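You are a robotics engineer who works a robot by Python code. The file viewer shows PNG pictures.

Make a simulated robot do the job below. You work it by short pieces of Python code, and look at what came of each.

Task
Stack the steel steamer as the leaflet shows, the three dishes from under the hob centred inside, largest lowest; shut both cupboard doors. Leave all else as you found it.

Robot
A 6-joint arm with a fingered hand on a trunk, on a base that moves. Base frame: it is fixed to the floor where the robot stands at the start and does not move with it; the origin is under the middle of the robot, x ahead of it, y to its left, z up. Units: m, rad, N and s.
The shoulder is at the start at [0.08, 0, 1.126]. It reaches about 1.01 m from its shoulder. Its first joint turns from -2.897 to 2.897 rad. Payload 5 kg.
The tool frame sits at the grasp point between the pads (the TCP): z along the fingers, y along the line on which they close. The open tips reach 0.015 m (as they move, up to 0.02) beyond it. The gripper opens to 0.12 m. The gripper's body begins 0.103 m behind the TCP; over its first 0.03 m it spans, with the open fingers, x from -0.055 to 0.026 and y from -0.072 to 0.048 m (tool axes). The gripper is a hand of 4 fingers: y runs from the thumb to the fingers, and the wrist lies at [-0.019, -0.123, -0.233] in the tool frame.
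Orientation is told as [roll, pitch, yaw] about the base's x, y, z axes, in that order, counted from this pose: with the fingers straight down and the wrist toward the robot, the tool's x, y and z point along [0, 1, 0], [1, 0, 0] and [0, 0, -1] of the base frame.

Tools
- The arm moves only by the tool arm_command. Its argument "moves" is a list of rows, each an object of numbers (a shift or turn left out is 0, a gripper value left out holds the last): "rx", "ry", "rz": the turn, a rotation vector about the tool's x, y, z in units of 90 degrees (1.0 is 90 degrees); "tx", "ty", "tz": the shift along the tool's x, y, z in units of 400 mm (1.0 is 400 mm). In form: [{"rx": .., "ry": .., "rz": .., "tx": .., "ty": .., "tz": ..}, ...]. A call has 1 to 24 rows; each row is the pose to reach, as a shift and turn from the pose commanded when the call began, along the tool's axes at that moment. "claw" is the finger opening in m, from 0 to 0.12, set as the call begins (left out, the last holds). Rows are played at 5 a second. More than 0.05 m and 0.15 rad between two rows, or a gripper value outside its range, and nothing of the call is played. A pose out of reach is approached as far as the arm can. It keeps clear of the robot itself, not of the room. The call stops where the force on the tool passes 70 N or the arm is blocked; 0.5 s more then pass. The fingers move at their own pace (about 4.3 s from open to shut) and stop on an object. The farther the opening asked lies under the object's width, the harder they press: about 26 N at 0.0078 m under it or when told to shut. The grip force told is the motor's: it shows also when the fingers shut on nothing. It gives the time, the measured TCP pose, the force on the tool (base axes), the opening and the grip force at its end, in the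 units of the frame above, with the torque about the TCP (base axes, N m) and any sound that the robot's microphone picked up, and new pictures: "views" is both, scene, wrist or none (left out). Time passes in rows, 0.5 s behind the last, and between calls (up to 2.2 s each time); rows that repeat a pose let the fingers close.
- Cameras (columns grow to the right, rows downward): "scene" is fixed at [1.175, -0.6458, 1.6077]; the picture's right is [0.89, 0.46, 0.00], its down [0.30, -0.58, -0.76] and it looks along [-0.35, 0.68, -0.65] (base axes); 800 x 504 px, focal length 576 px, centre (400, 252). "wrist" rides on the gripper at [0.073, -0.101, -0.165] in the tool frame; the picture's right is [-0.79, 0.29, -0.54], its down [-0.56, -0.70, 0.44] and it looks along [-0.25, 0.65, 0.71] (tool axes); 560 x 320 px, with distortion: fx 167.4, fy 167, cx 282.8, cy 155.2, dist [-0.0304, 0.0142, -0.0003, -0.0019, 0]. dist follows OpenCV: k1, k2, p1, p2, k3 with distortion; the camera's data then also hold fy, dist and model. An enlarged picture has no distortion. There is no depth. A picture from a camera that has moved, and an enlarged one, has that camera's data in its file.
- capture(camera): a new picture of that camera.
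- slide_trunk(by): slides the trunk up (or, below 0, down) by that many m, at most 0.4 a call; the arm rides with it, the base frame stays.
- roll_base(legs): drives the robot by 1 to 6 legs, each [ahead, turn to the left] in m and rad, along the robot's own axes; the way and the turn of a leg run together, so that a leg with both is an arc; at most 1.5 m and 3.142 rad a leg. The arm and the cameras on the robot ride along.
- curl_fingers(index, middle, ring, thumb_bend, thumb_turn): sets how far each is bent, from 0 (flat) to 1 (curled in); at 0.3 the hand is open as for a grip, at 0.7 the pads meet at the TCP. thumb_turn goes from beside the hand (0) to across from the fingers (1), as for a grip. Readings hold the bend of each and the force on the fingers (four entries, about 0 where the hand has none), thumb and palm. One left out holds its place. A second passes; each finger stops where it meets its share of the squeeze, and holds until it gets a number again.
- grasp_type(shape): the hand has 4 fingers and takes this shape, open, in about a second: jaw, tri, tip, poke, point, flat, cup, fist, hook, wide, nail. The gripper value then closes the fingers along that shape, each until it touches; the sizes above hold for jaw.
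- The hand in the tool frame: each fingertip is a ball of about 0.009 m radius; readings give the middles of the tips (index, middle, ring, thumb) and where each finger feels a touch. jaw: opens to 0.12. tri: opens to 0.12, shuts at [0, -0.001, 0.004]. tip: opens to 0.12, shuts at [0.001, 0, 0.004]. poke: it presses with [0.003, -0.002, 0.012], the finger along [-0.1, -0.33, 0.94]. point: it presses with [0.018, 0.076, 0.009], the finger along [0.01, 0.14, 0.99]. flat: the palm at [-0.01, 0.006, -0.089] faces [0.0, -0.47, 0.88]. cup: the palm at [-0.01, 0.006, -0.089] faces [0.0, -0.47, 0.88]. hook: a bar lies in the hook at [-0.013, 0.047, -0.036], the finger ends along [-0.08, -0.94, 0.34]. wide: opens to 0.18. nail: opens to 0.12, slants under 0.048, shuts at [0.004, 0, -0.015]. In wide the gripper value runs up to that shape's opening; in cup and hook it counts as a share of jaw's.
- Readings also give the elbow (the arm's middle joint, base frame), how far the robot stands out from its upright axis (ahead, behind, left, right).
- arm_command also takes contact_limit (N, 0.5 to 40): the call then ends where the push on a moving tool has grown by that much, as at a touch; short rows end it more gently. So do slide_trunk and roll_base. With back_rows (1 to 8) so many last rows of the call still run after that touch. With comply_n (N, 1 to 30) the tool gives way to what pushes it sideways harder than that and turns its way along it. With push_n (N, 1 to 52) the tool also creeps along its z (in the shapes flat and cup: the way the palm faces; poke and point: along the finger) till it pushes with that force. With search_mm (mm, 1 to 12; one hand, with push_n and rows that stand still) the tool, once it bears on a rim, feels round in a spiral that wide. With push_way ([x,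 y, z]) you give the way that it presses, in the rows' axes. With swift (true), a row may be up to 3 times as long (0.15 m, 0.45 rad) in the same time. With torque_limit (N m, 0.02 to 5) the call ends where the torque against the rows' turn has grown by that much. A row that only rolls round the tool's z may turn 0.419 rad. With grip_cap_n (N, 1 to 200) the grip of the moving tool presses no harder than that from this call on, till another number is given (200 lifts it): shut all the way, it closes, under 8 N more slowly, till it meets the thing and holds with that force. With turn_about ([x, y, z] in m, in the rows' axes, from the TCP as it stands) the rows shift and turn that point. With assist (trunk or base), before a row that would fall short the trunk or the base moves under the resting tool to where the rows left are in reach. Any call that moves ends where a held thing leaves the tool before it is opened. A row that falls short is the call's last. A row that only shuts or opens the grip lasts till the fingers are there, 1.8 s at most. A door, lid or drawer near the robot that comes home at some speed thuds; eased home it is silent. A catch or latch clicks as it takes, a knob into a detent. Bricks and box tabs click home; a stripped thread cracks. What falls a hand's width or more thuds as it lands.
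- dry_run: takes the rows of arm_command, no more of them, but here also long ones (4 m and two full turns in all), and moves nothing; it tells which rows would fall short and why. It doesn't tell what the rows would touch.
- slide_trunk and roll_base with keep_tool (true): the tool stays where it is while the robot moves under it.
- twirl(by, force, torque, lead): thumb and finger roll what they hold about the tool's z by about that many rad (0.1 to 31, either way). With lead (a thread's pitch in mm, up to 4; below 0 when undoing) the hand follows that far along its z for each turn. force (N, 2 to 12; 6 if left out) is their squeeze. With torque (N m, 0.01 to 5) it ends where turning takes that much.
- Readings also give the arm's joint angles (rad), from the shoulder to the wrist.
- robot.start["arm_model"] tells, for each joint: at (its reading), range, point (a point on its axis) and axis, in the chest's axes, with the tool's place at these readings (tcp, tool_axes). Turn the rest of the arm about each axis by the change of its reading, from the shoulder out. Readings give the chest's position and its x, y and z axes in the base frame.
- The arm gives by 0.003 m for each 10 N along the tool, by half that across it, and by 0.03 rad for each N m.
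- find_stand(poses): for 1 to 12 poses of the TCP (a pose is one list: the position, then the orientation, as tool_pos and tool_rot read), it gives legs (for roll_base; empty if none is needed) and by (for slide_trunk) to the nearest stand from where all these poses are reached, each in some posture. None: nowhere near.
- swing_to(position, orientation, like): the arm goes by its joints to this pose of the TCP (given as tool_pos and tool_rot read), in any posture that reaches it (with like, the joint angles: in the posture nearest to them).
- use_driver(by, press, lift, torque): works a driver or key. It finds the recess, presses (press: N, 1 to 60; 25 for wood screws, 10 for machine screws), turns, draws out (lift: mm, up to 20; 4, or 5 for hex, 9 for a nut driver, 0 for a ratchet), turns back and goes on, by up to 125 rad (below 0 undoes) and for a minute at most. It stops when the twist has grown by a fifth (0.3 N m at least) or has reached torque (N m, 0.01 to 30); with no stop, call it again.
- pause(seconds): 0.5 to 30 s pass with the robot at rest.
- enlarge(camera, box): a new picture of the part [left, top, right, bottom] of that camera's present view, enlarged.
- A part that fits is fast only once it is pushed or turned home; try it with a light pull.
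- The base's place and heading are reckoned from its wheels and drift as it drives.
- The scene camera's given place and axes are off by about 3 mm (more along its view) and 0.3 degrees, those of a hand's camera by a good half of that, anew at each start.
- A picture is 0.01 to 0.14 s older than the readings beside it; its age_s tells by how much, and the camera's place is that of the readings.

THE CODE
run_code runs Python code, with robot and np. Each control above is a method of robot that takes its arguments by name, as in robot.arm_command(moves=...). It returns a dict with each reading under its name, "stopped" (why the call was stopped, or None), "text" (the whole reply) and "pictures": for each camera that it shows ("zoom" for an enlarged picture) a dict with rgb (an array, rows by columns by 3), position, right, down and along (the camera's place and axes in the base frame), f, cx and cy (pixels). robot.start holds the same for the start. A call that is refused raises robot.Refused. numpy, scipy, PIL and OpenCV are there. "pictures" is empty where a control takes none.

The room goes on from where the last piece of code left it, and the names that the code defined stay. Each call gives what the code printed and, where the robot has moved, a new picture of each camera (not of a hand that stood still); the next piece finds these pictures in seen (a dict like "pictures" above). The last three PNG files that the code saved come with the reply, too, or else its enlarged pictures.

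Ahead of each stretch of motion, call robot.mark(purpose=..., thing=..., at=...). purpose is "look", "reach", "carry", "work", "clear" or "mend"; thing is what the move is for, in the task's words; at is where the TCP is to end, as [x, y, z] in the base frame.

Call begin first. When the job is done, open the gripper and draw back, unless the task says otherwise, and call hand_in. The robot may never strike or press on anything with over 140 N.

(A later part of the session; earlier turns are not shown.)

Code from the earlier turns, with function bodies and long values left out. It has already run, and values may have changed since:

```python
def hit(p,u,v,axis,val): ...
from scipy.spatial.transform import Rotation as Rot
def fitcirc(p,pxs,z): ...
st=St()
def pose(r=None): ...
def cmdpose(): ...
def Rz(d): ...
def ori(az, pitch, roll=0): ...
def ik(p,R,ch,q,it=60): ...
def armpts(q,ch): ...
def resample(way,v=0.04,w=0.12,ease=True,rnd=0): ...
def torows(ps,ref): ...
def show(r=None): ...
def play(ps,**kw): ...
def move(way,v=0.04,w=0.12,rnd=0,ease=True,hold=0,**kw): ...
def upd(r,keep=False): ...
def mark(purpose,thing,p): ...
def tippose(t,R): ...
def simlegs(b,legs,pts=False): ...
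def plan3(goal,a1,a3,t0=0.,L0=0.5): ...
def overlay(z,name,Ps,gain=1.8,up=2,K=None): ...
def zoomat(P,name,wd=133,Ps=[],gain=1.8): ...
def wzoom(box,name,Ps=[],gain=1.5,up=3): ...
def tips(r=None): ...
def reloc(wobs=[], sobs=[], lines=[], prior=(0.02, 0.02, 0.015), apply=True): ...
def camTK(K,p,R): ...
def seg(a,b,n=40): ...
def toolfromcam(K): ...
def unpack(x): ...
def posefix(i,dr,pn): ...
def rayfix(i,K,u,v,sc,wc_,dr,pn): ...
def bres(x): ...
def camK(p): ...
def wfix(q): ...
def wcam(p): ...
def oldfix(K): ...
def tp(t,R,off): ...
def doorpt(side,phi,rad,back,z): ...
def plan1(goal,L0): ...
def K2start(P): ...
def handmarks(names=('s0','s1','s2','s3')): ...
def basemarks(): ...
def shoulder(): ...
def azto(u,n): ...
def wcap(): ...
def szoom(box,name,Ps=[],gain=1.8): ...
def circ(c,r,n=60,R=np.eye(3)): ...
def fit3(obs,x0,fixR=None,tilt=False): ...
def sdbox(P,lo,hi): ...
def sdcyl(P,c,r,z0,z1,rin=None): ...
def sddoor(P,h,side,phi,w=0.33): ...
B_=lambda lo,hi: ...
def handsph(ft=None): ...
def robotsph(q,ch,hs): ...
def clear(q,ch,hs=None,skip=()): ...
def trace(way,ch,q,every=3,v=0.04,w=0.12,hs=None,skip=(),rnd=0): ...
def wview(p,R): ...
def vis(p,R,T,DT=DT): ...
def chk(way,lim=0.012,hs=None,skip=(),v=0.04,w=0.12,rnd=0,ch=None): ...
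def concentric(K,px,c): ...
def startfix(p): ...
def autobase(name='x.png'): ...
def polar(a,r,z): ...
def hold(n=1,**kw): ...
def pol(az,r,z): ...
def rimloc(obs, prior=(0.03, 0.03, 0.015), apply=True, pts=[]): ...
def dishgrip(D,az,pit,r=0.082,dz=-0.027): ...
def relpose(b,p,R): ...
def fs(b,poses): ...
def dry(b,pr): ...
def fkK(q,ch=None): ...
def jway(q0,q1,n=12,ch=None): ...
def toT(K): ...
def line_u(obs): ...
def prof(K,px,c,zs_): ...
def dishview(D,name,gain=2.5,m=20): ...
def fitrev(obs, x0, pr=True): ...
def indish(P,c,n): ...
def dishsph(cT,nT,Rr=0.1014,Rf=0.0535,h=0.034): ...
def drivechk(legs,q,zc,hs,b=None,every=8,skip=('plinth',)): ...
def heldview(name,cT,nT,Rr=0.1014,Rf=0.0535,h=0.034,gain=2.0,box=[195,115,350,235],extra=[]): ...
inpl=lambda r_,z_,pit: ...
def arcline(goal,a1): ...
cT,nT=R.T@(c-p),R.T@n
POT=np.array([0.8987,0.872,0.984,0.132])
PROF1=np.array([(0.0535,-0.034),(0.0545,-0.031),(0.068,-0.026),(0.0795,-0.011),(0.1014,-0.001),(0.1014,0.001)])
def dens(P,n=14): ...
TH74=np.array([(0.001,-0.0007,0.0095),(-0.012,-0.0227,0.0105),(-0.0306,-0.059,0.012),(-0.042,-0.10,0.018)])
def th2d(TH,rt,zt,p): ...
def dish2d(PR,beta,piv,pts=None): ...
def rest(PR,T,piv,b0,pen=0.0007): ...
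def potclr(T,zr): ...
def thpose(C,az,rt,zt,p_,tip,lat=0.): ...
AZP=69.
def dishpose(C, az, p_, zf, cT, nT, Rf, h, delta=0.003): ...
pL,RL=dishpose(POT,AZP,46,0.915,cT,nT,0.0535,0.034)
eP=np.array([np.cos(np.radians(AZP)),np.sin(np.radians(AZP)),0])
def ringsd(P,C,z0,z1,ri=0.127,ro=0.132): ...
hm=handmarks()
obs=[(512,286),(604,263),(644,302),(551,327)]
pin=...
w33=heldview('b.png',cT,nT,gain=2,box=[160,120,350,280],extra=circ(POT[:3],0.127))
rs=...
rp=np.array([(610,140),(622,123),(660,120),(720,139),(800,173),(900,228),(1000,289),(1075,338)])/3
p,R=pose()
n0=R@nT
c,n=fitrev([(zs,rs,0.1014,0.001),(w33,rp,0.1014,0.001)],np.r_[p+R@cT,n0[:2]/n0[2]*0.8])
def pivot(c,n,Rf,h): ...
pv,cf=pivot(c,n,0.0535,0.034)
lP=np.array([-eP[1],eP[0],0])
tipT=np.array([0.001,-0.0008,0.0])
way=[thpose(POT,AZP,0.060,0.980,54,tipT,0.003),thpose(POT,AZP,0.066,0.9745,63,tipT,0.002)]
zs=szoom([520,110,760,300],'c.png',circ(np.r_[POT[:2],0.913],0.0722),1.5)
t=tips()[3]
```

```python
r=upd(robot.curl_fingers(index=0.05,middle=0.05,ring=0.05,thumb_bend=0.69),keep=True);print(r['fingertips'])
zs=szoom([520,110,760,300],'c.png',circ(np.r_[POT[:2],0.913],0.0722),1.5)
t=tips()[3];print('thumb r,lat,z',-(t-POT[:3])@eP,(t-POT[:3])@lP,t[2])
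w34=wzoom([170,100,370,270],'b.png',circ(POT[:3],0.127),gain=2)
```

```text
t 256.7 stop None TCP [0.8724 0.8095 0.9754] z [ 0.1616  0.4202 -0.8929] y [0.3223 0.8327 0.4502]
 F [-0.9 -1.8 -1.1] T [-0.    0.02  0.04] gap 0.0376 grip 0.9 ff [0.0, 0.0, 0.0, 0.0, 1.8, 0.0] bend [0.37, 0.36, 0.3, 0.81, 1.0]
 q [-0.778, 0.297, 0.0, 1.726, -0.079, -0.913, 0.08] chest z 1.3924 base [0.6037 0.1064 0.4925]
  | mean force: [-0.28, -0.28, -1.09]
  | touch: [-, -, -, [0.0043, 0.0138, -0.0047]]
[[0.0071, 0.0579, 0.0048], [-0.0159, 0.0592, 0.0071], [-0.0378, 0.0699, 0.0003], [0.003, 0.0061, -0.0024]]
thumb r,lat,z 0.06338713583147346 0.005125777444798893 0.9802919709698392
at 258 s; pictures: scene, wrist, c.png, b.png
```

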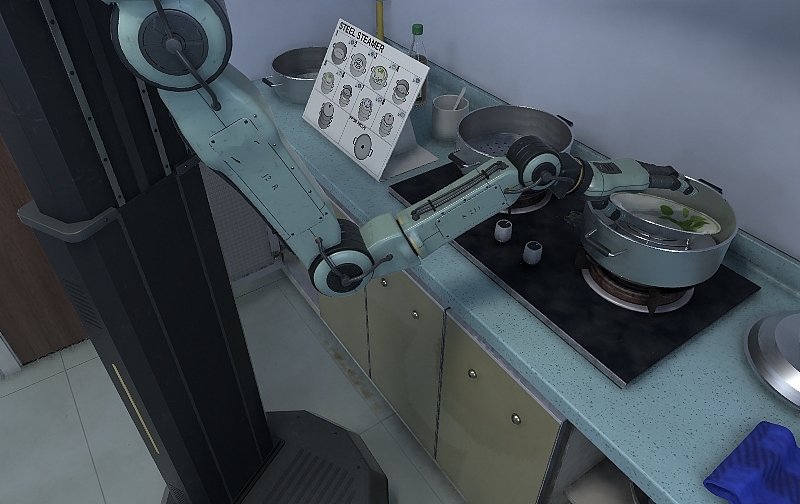

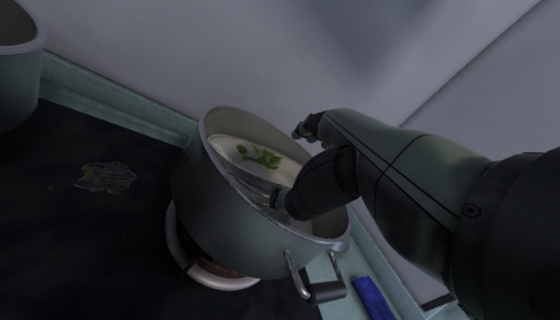

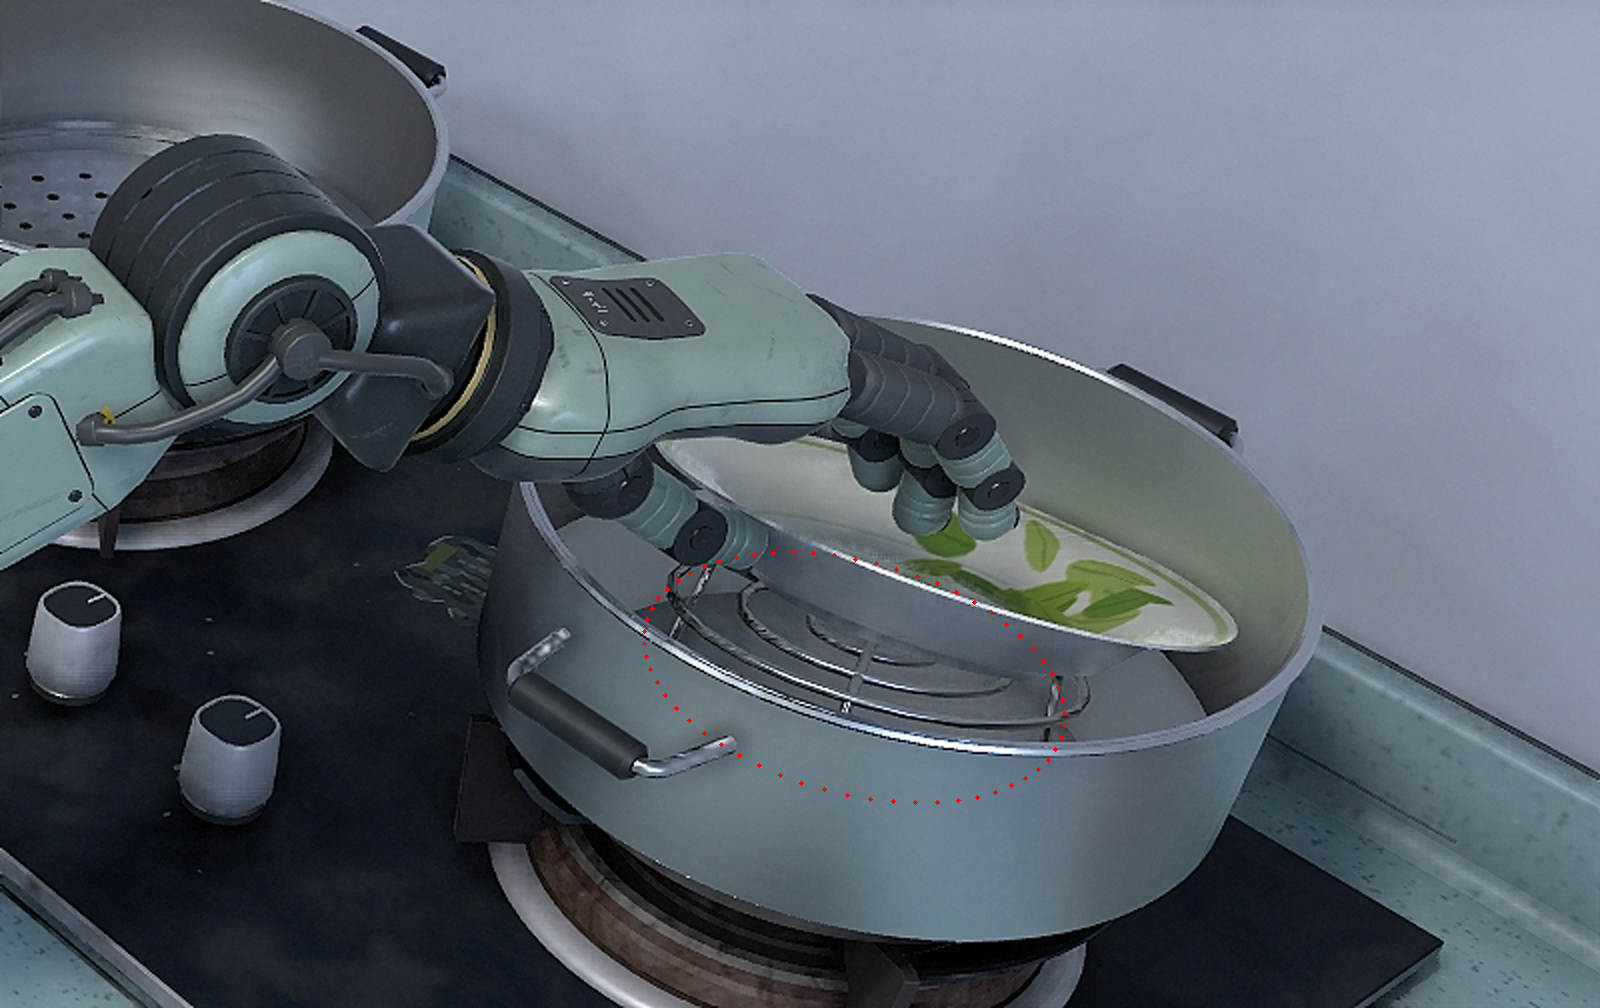

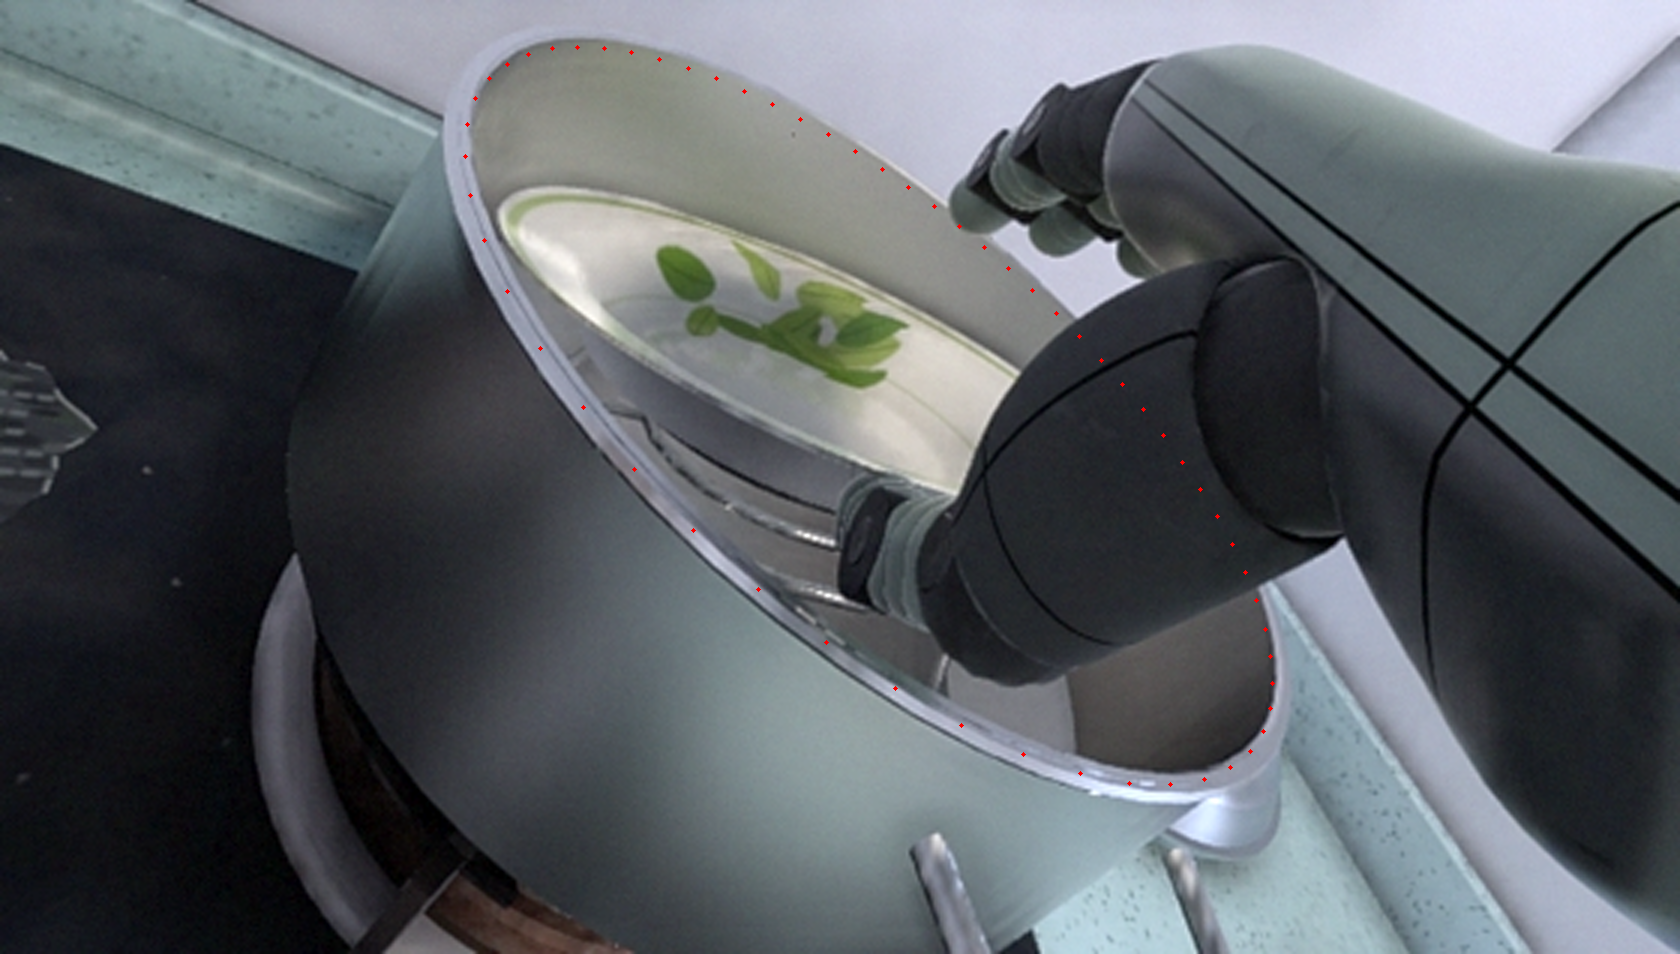

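```python
r=robot.capture(camera='wrist');print(r['text'][:1500])
zs=szoom([570,150,770,290],'a.png',[],1.7)
w34=wzoom([185,110,360,260],'b.png',[],gain=2.4)
```

```text
taken
at 258 s; pictures: a.png, b.png
```

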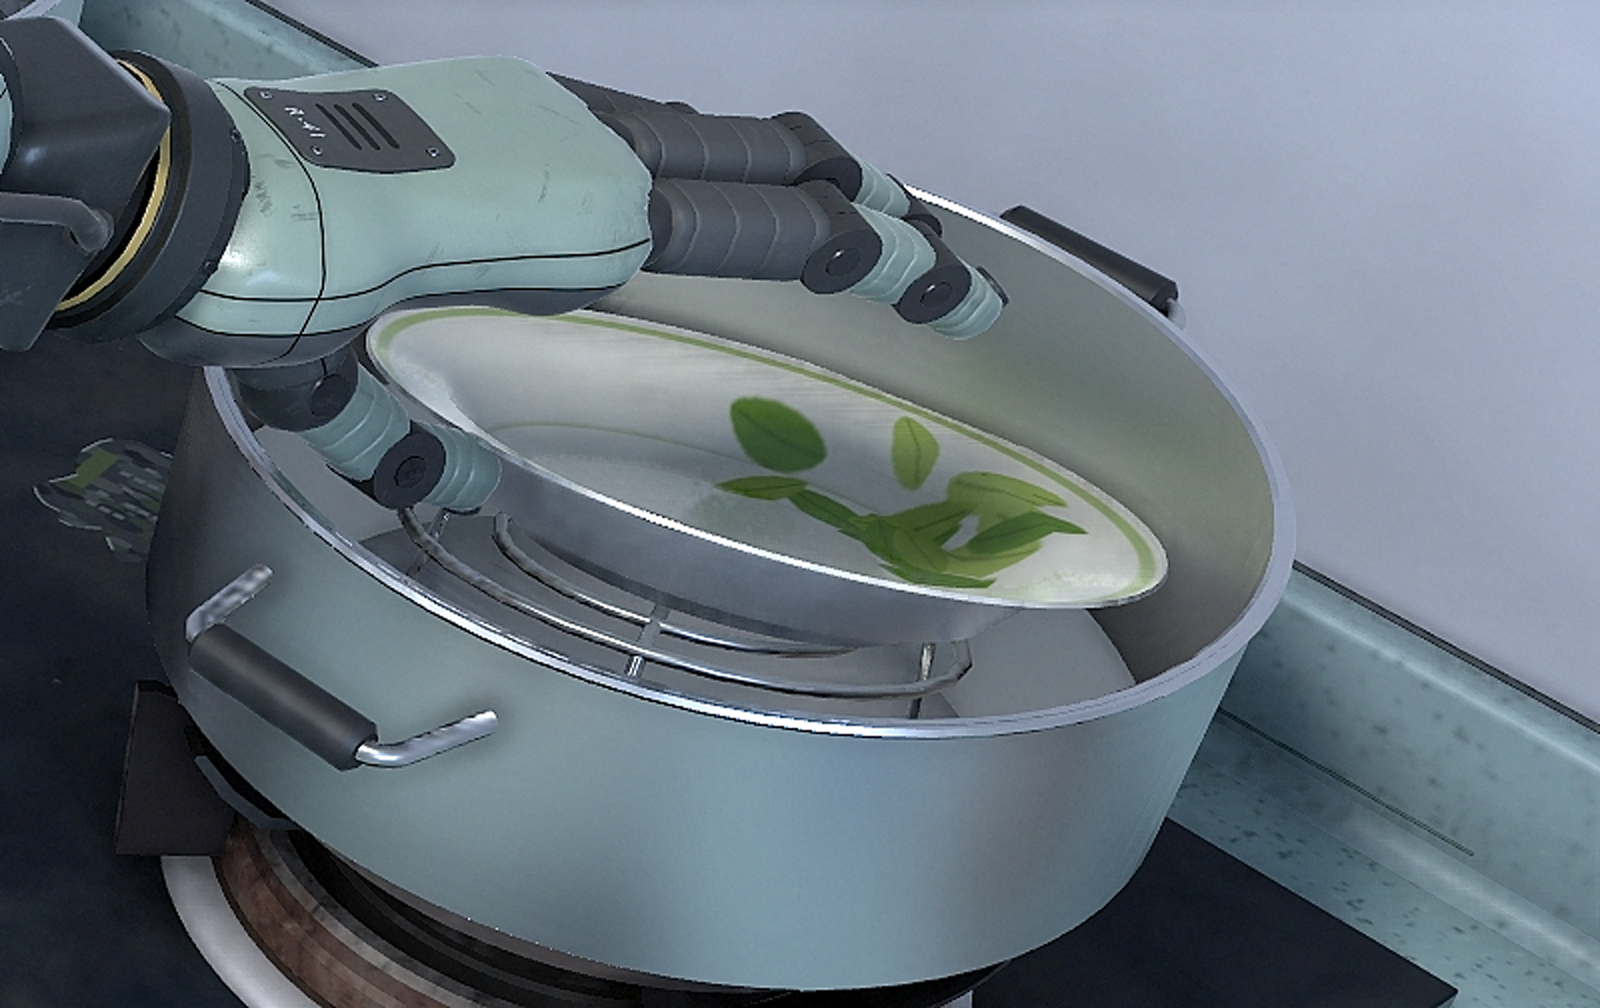

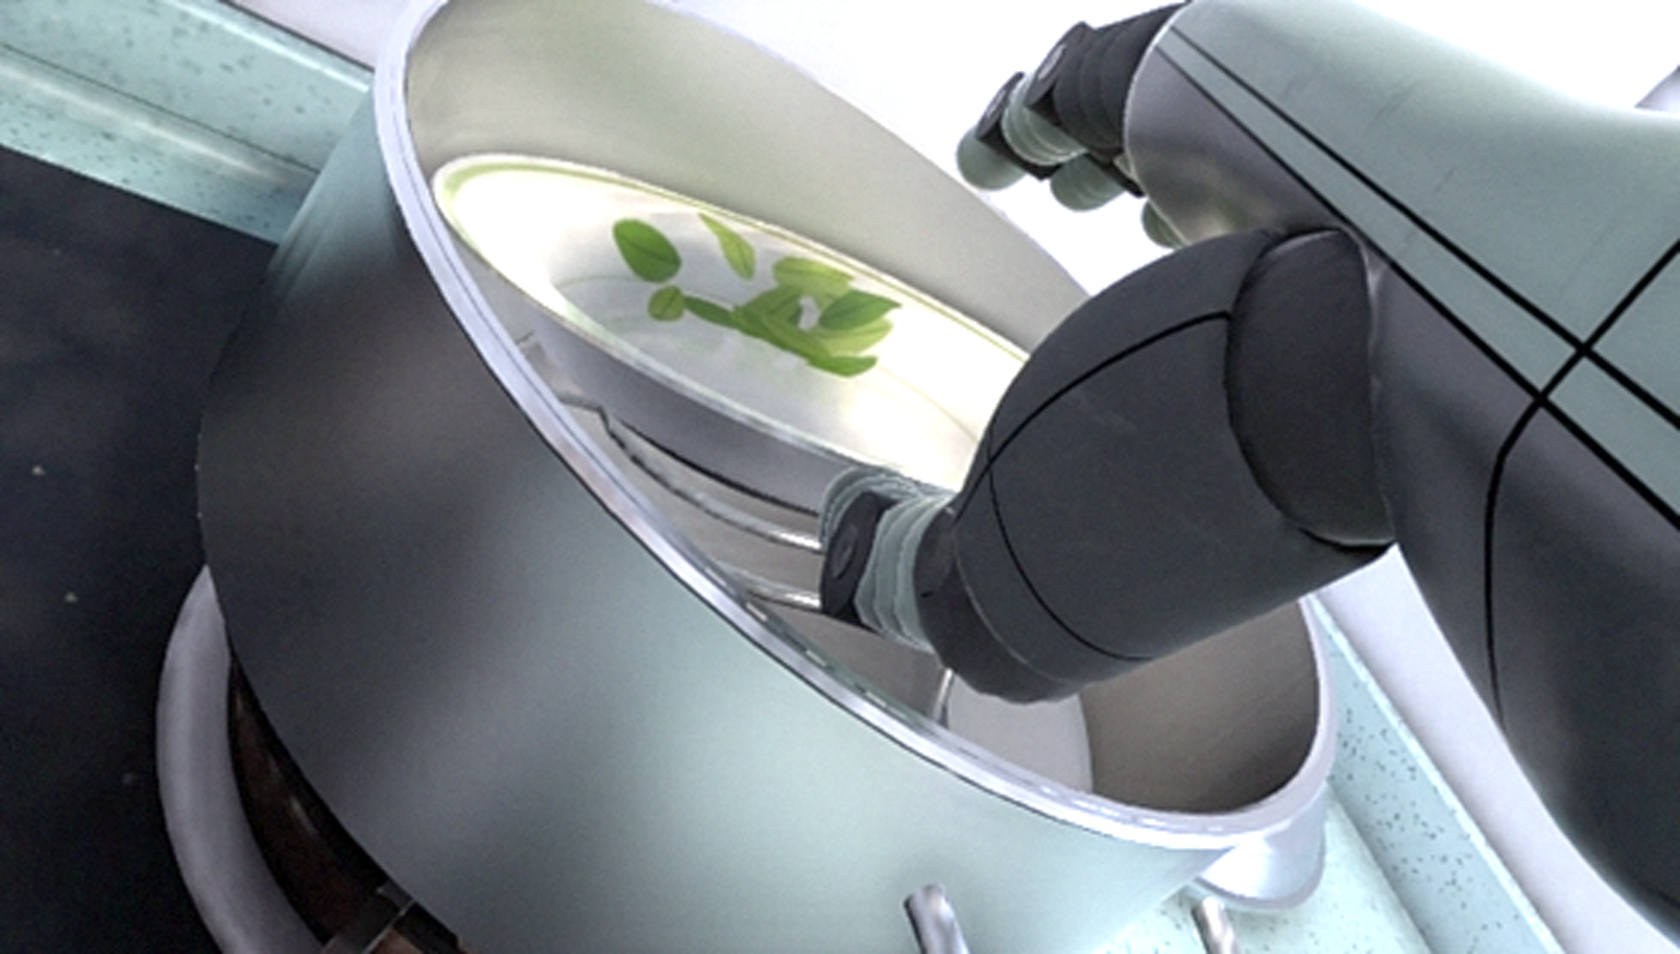

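```python
rs=np.array([(367,345),(385,314),(430,305),(600,315),(750,350),(900,402),(1030,460),(1120,513),(1167,565),(1150,595),(1090,607),(980,601),(850,578),(720,543),(600,497),(500,448),(410,391)])/2
rp=np.array([(433,185),(450,160),(500,153),(580,165),(700,200),(820,246),(940,302),(1025,350),(460,240),(520,296),(620,365),(740,424),(850,462)])/3
c,n=fitrev([(zs,rs,0.1014,0.001),(w34,rp,0.1014,0.001)],[0.9,0.91,0.96,-0.1,0.3])
tr=np.array([(403,515),(430,548),(490,590),(570,627),(660,657),(760,682),(860,692),(940,684),(966,660)])/2
t2=np.array([(502,520),(515,555),(570,595),(650,627),(740,646),(830,651)])/2
ct,nt=fitrev([(zs,tr,0.0722,0),(zs,t2,0.048,0)],[0.895,0.885,0.925,-0.1,0.3])
rv=np.cross(n,[0,0,1.]);Q=Rot.from_rotvec(rv/np.linalg.norm(rv)*np.arccos(n[2])).as_matrix()
ax=np.array([0.9005,0.8735,0.874])+0.039*np.array([np.cos(np.radians(116)),np.sin(np.radians(116)),0])
print('land',Q@(c-ax)+ax-np.r_[POT[:2],0],Q@(ct-ax)+ax-np.r_[POT[:2],0])
C=c+dishsph(np.zeros(3),n)[:24,:3];print('max r',np.linalg.norm(C[:,:2]-POT[:2],axis=1).max())
KT=toT(zs)
for nm,u,v,x in [('tip',465,470,0.002),('IP',410,473,-0.008),('MP',327,398,-0.009),('rtip',972,305,-0.04)]: print(nm,np.round(hit(KT,u/2,v/2,0,x),4))
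print(indish(tips()[3],c,n),tips()[3])
```

```text
centre [0.8938 0.902  0.9561] tilt 18.3 toward 110 rms mm 1.18 sd [0.0002 0.0005 0.0003 0.0015 0.0014]
centre [0.8942 0.8868 0.9191] tilt 17.6 toward 116 rms mm 0.41 sd [0.0016 0.0033 0.0026 0.0052 0.008 ]
land [0.0039 0.0063 0.9489] [0.0001 0.0027 0.9092]
max r 0.12697395344243034
tip [ 0.002  -0.0028  0.0011]
IP [-0.008  -0.0195 -0.0191]
MP [-0.009  -0.0339 -0.0588]
rtip [-0.04    0.1098 -0.0134]
[[ 0.0934 -0.0003]] [0.8712 0.8147 0.9803]
at 258 s; pictures: none, as the robot has not moved
```

```python
THn=np.array([(-0.003,0.001,0.0095),(-0.0195,-0.019,0.0105),(-0.034,-0.059,0.012),(-0.045,-0.10,0.018)]);tipT=np.array([0.002,-0.003,0.001])
a_=np.cross(n,[1,0,0]);a_/=np.linalg.norm(a_);b_=np.cross(n,a_);tt=np.linspace(0,2*np.pi,361)
PD=np.array([c+h_*n+r_*(np.cos(t)*a_+np.sin(t)*b_) for r_,h_ in dens(PROF1[2:],8) for t in tt]);PD=PD[(PD-c)@eP<-0.05]
axd=np.array([np.cos(np.radians(26)),np.sin(np.radians(26)),0])
def rest3(pr,th0):
    T=dens(THn,10);X=np.c_[np.full(len(T),0.002),T[:,:2]]@pr[1].T+pr[0]
    for th in np.arange(th0-4,18.01,0.25):
        D=Rot.from_rotvec(axd*np.radians(th)).apply(PD-ax)+ax;d=np.linalg.norm(D[:,None]-X[None],axis=2)-T[None,:,2]
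        if d.min()<-0.0005:
            i,j=np.unravel_index(d.argmin(),d.shape);v=D[i]-X[j];return th,int(j),round(np.degrees(np.arctan2(v@eP,v[2]))),np.round([-(D[i]-POT[:3])@eP,D[i,2]],4)
    return 18,None,None
p,R=pose();t=p+R@tipT;print(-(t-POT[:3])@eP,(t-POT[:3])@lP,t[2],rest3((p,R),-2))
th=0;path=[(0.072,0.968,66),(0.077,0.962,74),(0.083,0.956,84),(0.089,0.951,92),(0.095,0.947,99),(0.101,0.946,104),(0.105,0.950,105),(0.107,0.97,104)]
for rt,zt,p_ in path:
    pr=thpose(POT,AZP,rt,zt,p_,tipT,0.003-0.008*(rt-0.07)/0.03);o=rest3(pr,th);th=o[0];print(rt,zt,p_,o,potclr(th2d(THn,rt,zt,p_),0.984),np.round(pr[0]+pr[1]@[-0.014,0.118,-0.012]-np.r_[POT[:2],0],3))
```

```text
0.06998427260950928 0.004147210409905156 0.9731582347194506 (np.float64(-1.5), 0, 38, array([0.0646, 0.98  ]))
0.072 0.968 66 (np.float64(1.25), 0, 46, array([0.0659, 0.974 ])) 0.0084 [0.025 0.026 1.029]
0.077 0.962 74 (np.float64(5.0), 3, 38, array([0.078 , 0.9732])) 0.0076 [0.027 0.028 1.008]
0.083 0.956 84 (np.float64(8.25), 3, 47, array([0.0819, 0.9677])) 0.0074 [0.028 0.028 0.982]
0.089 0.951 92 (np.float64(11.75), 3, 61, array([0.0858, 0.9616])) 0.0061 [0.028 0.024 0.96 ]
0.095 0.947 99 (np.float64(15.25), 2, 65, array([0.0894, 0.9554])) 0.0046 [0.028 0.018 0.941]
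0.101 0.946 104 (18, None, None) 0.0022 [0.027 0.011 0.929]
0.105 0.95 105 (18, None, None) -0.0005 [0.026 0.006 0.931]
0.107 0.97 104 (18, None, None) 0.0017 [0.026 0.004 0.953]
at 258 s; pictures: none, as the robot has not moved
```

```python
path=[(0.072,0.968,66),(0.077,0.962,74),(0.083,0.9565,83),(0.089,0.952,91),(0.094,0.949,97),(0.098,0.948,101)]
way=[thpose(POT,AZP,rt,zt,p_,tipT,0.003-0.008*(rt-0.07)/0.03) for rt,zt,p_ in path]
st.cmd=None
r=move(way,v=0.006,w=0.055)
zs=szoom([570,150,770,290],'a.png',circ(np.r_[POT[:2],0.949],0.1014),1.7)
w35=wzoom([120,40,400,320],'b.png',circ(np.r_[POT[:2],0.949],0.1014),gain=1.8);print(r['fingertips'],tips())
```

```text
t 261.7 stop None TCP [0.8713 0.7823 0.9471] z [-0.0691 -0.1758 -0.982 ] y [ 0.3498  0.9176 -0.1889]
 F [ 0.7 -0.6  0.1] T [ 0.04 -0.    0.  ] gap 0.1005 grip 0.4 ff [0.0, 0.0, 0.1, 0.1, 0.8, 0.1] bend [0.05, 0.06, 0.05, 0.81, 0.86]
 q [-0.749, 0.621, 0.0, 1.408, -0.016, -1.574, 0.035] chest z 1.3924 base [0.6037 0.1064 0.4925]
  | touch: [-, -, -, [0.0031, 0.0051, -0.0036]]
  | joints allow a turn about the tool's z of: [1.571, -1.396]
[[0.0098, 0.1098, -0.0246], [-0.0185, 0.1178, -0.0177], [-0.0409, 0.1101, -0.0208], [0.0031, -0.0036, -0.0011]] [[0.9022 0.8909 0.9505]
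 [0.931  0.8869 0.9422]
 [0.9494 0.8724 0.9467]
 [0.8672 0.7803 0.9489]]
at 262 s; pictures: scene, wrist, a.png, b.png
```

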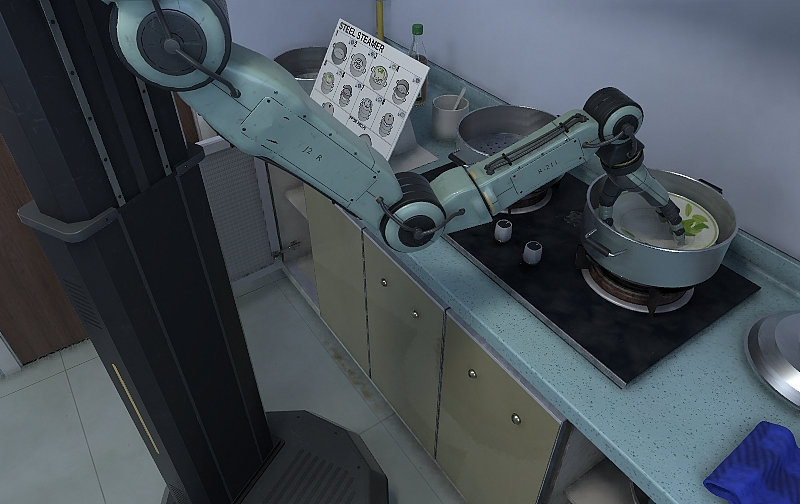

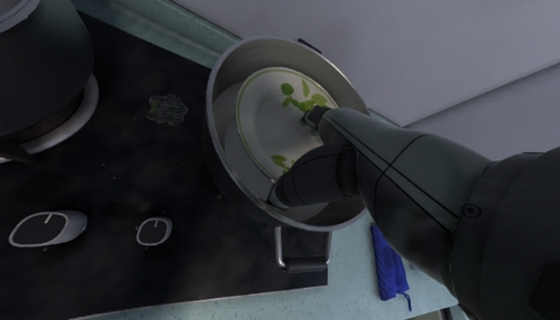

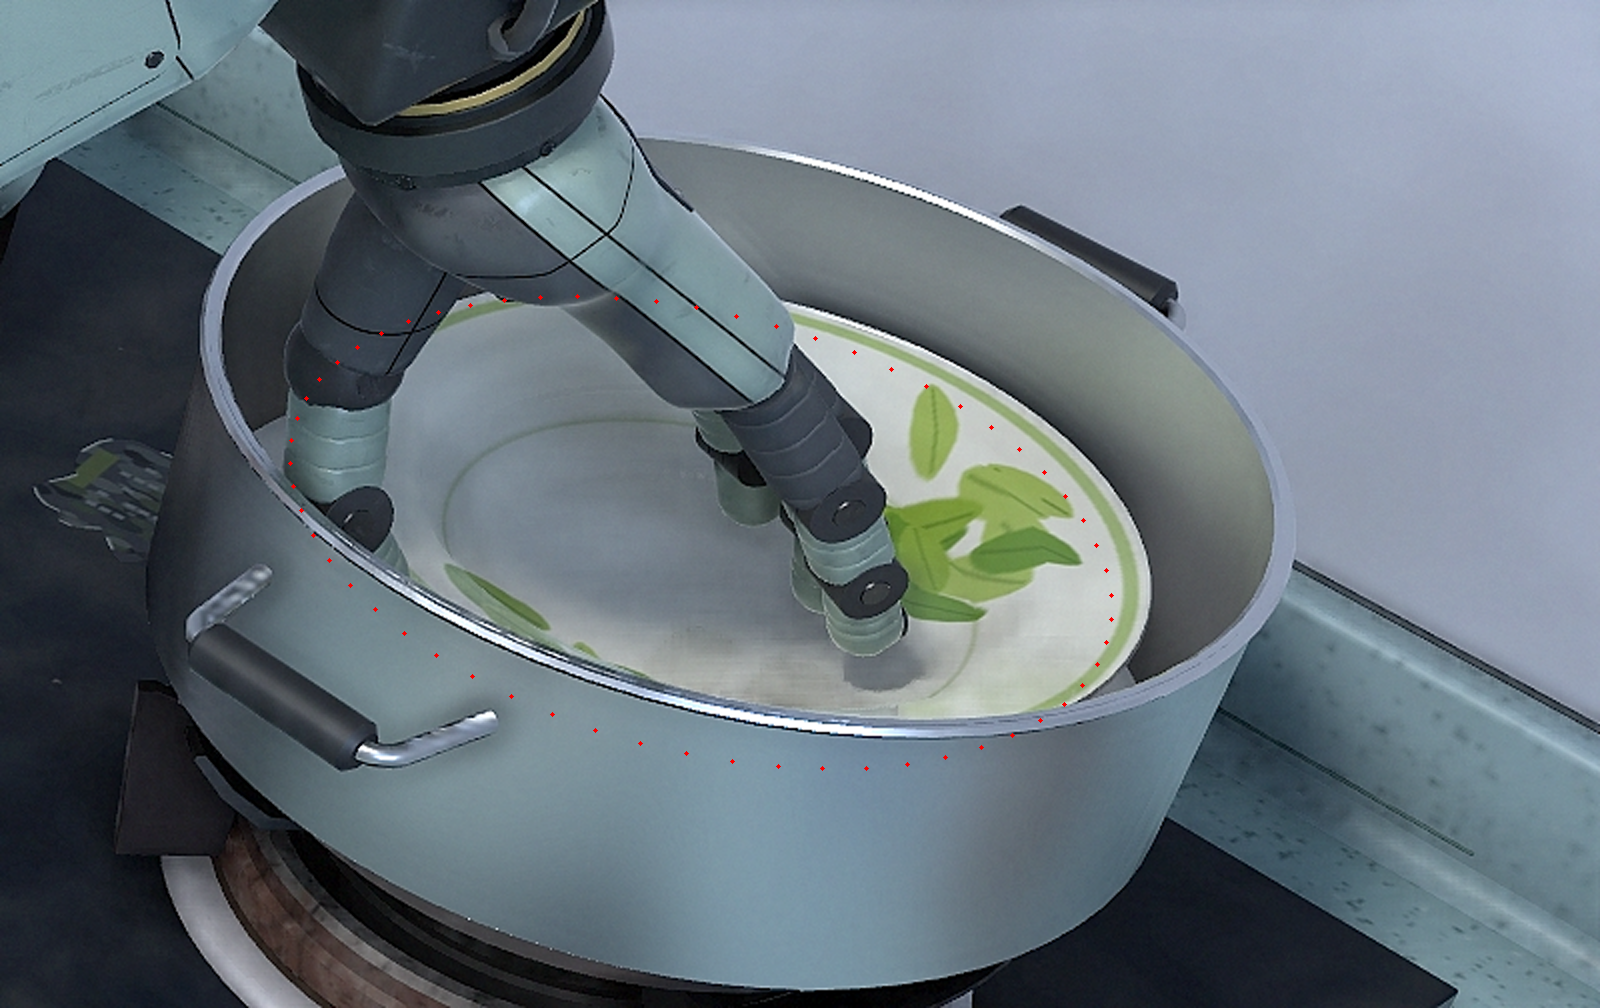

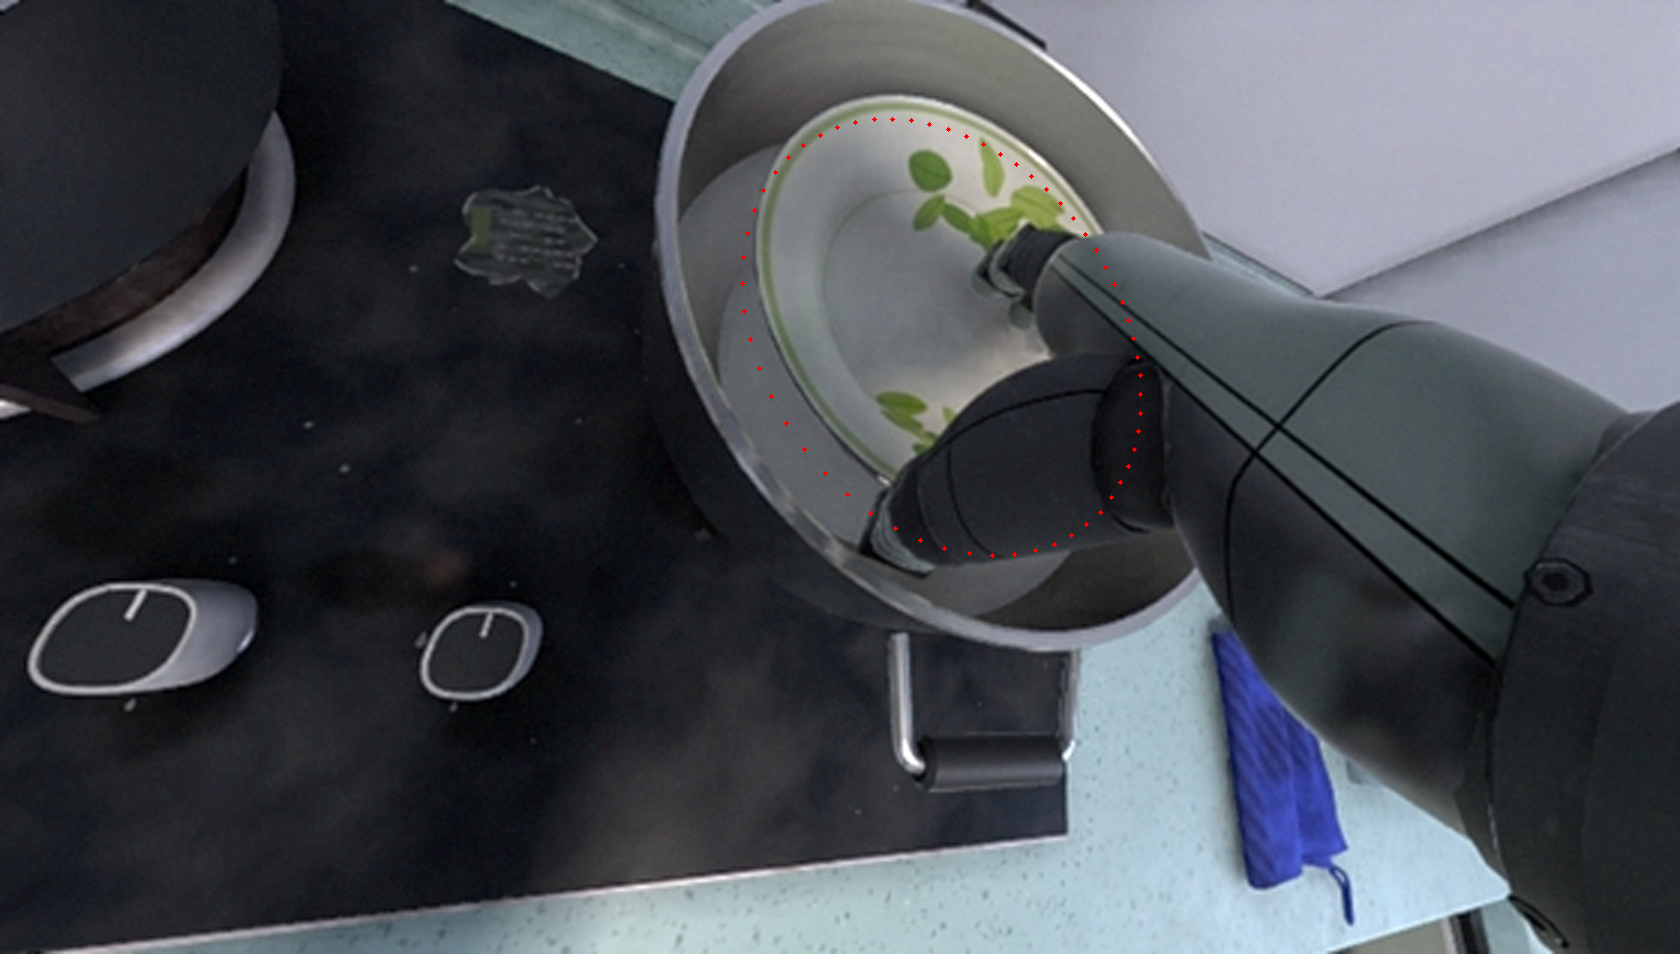

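```python
rs=np.array([(440,312),(480,295),(800,303),(880,330),(970,374),(1050,428),(1110,488),(1145,550),(1150,605),(1130,658),(1085,698)])/2
rp=np.array([(755,250),(765,185),(795,135),(840,104),(895,95),(950,105),(1010,137),(1060,180),(1098,228),(765,320),(790,380),(830,435),(880,482)])/3
pin=np.array([(678,200),(690,120),(725,62),(780,18),(940,10),(1020,48),(1100,112),(1170,200),(685,280),(715,380),(765,470),(830,538),(950,612),(1030,631),(1100,624),(1170,595)])/3
fx=rimloc([(w35,pin,np.r_[POT[:3],0.127])],prior=(0.02,0.02,0.002),apply=False)
c,n=fitrev([(zs,rs,0.1014,0.001),(w35,rp,0.1014,0.001)],[0.905,0.885,0.949,0,0])
print(c[:2]-POT[:2]);print(fitcirc(zs,rs,0.949),fitcirc(w35,rp,0.949),fitcirc(w35,pin,0.984))
KT=toT(zs)
for nm,u,v,x in [('IP',361,522,-0.008),('rPIP',848,513,-0.048),('rDIP',876,594,-0.048)]: print(nm,np.round(hit(KT,u/2,v/2,0,x),4))
```

```text
rimloc [ 0.0005 -0.0005 -0.    ] sd [0.0005 0.0004 0.002 ] res [-0.7  0.4  0.3  0.8  1.2  0.5 -0.  -0.3 -0.9 -0.2  0.7  0.3  0.1  0.1
 -0.3  1.4  0.  -0.  -0. ]
centre [0.9004 0.8854 0.9478] tilt 1.3 toward -79 rms mm 0.54 sd [0.0002 0.0004 0.0004 0.0031 0.0035]
[0.0017 0.0134]
(array([0.8999, 0.888 ]), 0.1011, 0.0007) (array([0.9016, 0.8861]), 0.1032, 0.0007) (array([0.8983, 0.8728]), 0.1274, 0.0008)
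IP [-0.008  -0.0227 -0.027 ]
rPIP [-0.048   0.0789 -0.0598]
rDIP [-0.048  0.102 -0.035]
at 262 s; pictures: none, as the robot has not moved
```

```python
cD=np.array([0.9006,0.8862]);azn=82.
tipT=np.array([0.003,-0.0036,-0.001])
def thp2(C,azr,azh,rt,zt,p_):
    e=np.array([np.cos(np.radians(azr)),np.sin(np.radians(azr))]);return tp(np.r_[C[:2]-rt*e,zt],ori(azh,p_),tipT)
p,R=cmdpose()
way=[(p+[0,0,0.018]-0.001*eP,ori(AZP,100)),thp2(cD,76,72,0.088,0.973,95),thp2(cD,azn,76,0.056,0.958,90),thp2(cD,azn,78,0.054,0.939,88)]
end=thp2(cD,azn,78,0.0635+0.013,0.9385,88)
mark('work','largest dish',end[0])
r=move(way,v=0.015,rnd=0.5)
r=move([end],v=0.004,contact_limit=6)
zs=szoom([570,150,770,290],'a.png',circ(np.r_[POT[:2],0.949],0.1014),1.7)
w35=wzoom([120,40,400,320],'b.png',np.r_[circ(np.r_[POT[:2],0.949],0.1014),circ(POT[:3],0.127)],gain=1.8);print(r['fingertips'],tips())
```

```text
t 263.8 stop None TCP [0.8986 0.8384 0.9367] z [ 0.0107  0.0376 -0.9992] y [0.1997 0.9791 0.039 ]
 F [-0.3  0.3 -0.1] T [0.01 0.01 0.  ] gap 0.0975 grip 0.1 ff [0.0, 0.1, 0.0, 0.1, 0.0, 0.1] bend [0.05, 0.05, 0.05, 0.82, 0.86]
 q [-0.707, 0.623, 0.0, 1.306, 0.11, -1.251, -0.166] chest z 1.3924 base [0.6037 0.1064 0.4925]
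  | joints allow a turn about the tool's z of: [1.571, -1.047]
t 265.5 stop None TCP [0.8935 0.8161 0.9368] z [ 0.0095  0.0358 -0.9993] y [0.2027 0.9785 0.037 ]
 F [0.6 1.1 2.8] T [-0.06 -0.   -0.01] gap 0.0954 grip 1.7 ff [0.0, 0.0, 0.0, 0.1, 3.1, 0.0] bend [0.05, 0.05, 0.05, 0.83, 0.86]
 q [-0.698, 0.564, 0.0, 1.408, 0.112, -1.297, -0.166] chest z 1.3925 base [0.6037 0.1064 0.4925]
  | touch: [-, -, -, [0.0065, -0.0191, -0.0072]]
  | joints allow a turn about the tool's z of: [1.745, -1.222]
[[0.0145, 0.1085, -0.0218], [-0.014, 0.1188, -0.015], [-0.0408, 0.1096, -0.0215], [0.0023, 0.0003, -0.0029]] [[0.9011 0.9245 0.9626]
 [0.9312 0.929  0.9562]
 [0.9555 0.9143 0.9624]
 [0.8913 0.8168 0.9397]]
at 266 s; pictures: scene, wrist, a.png, b.png
```

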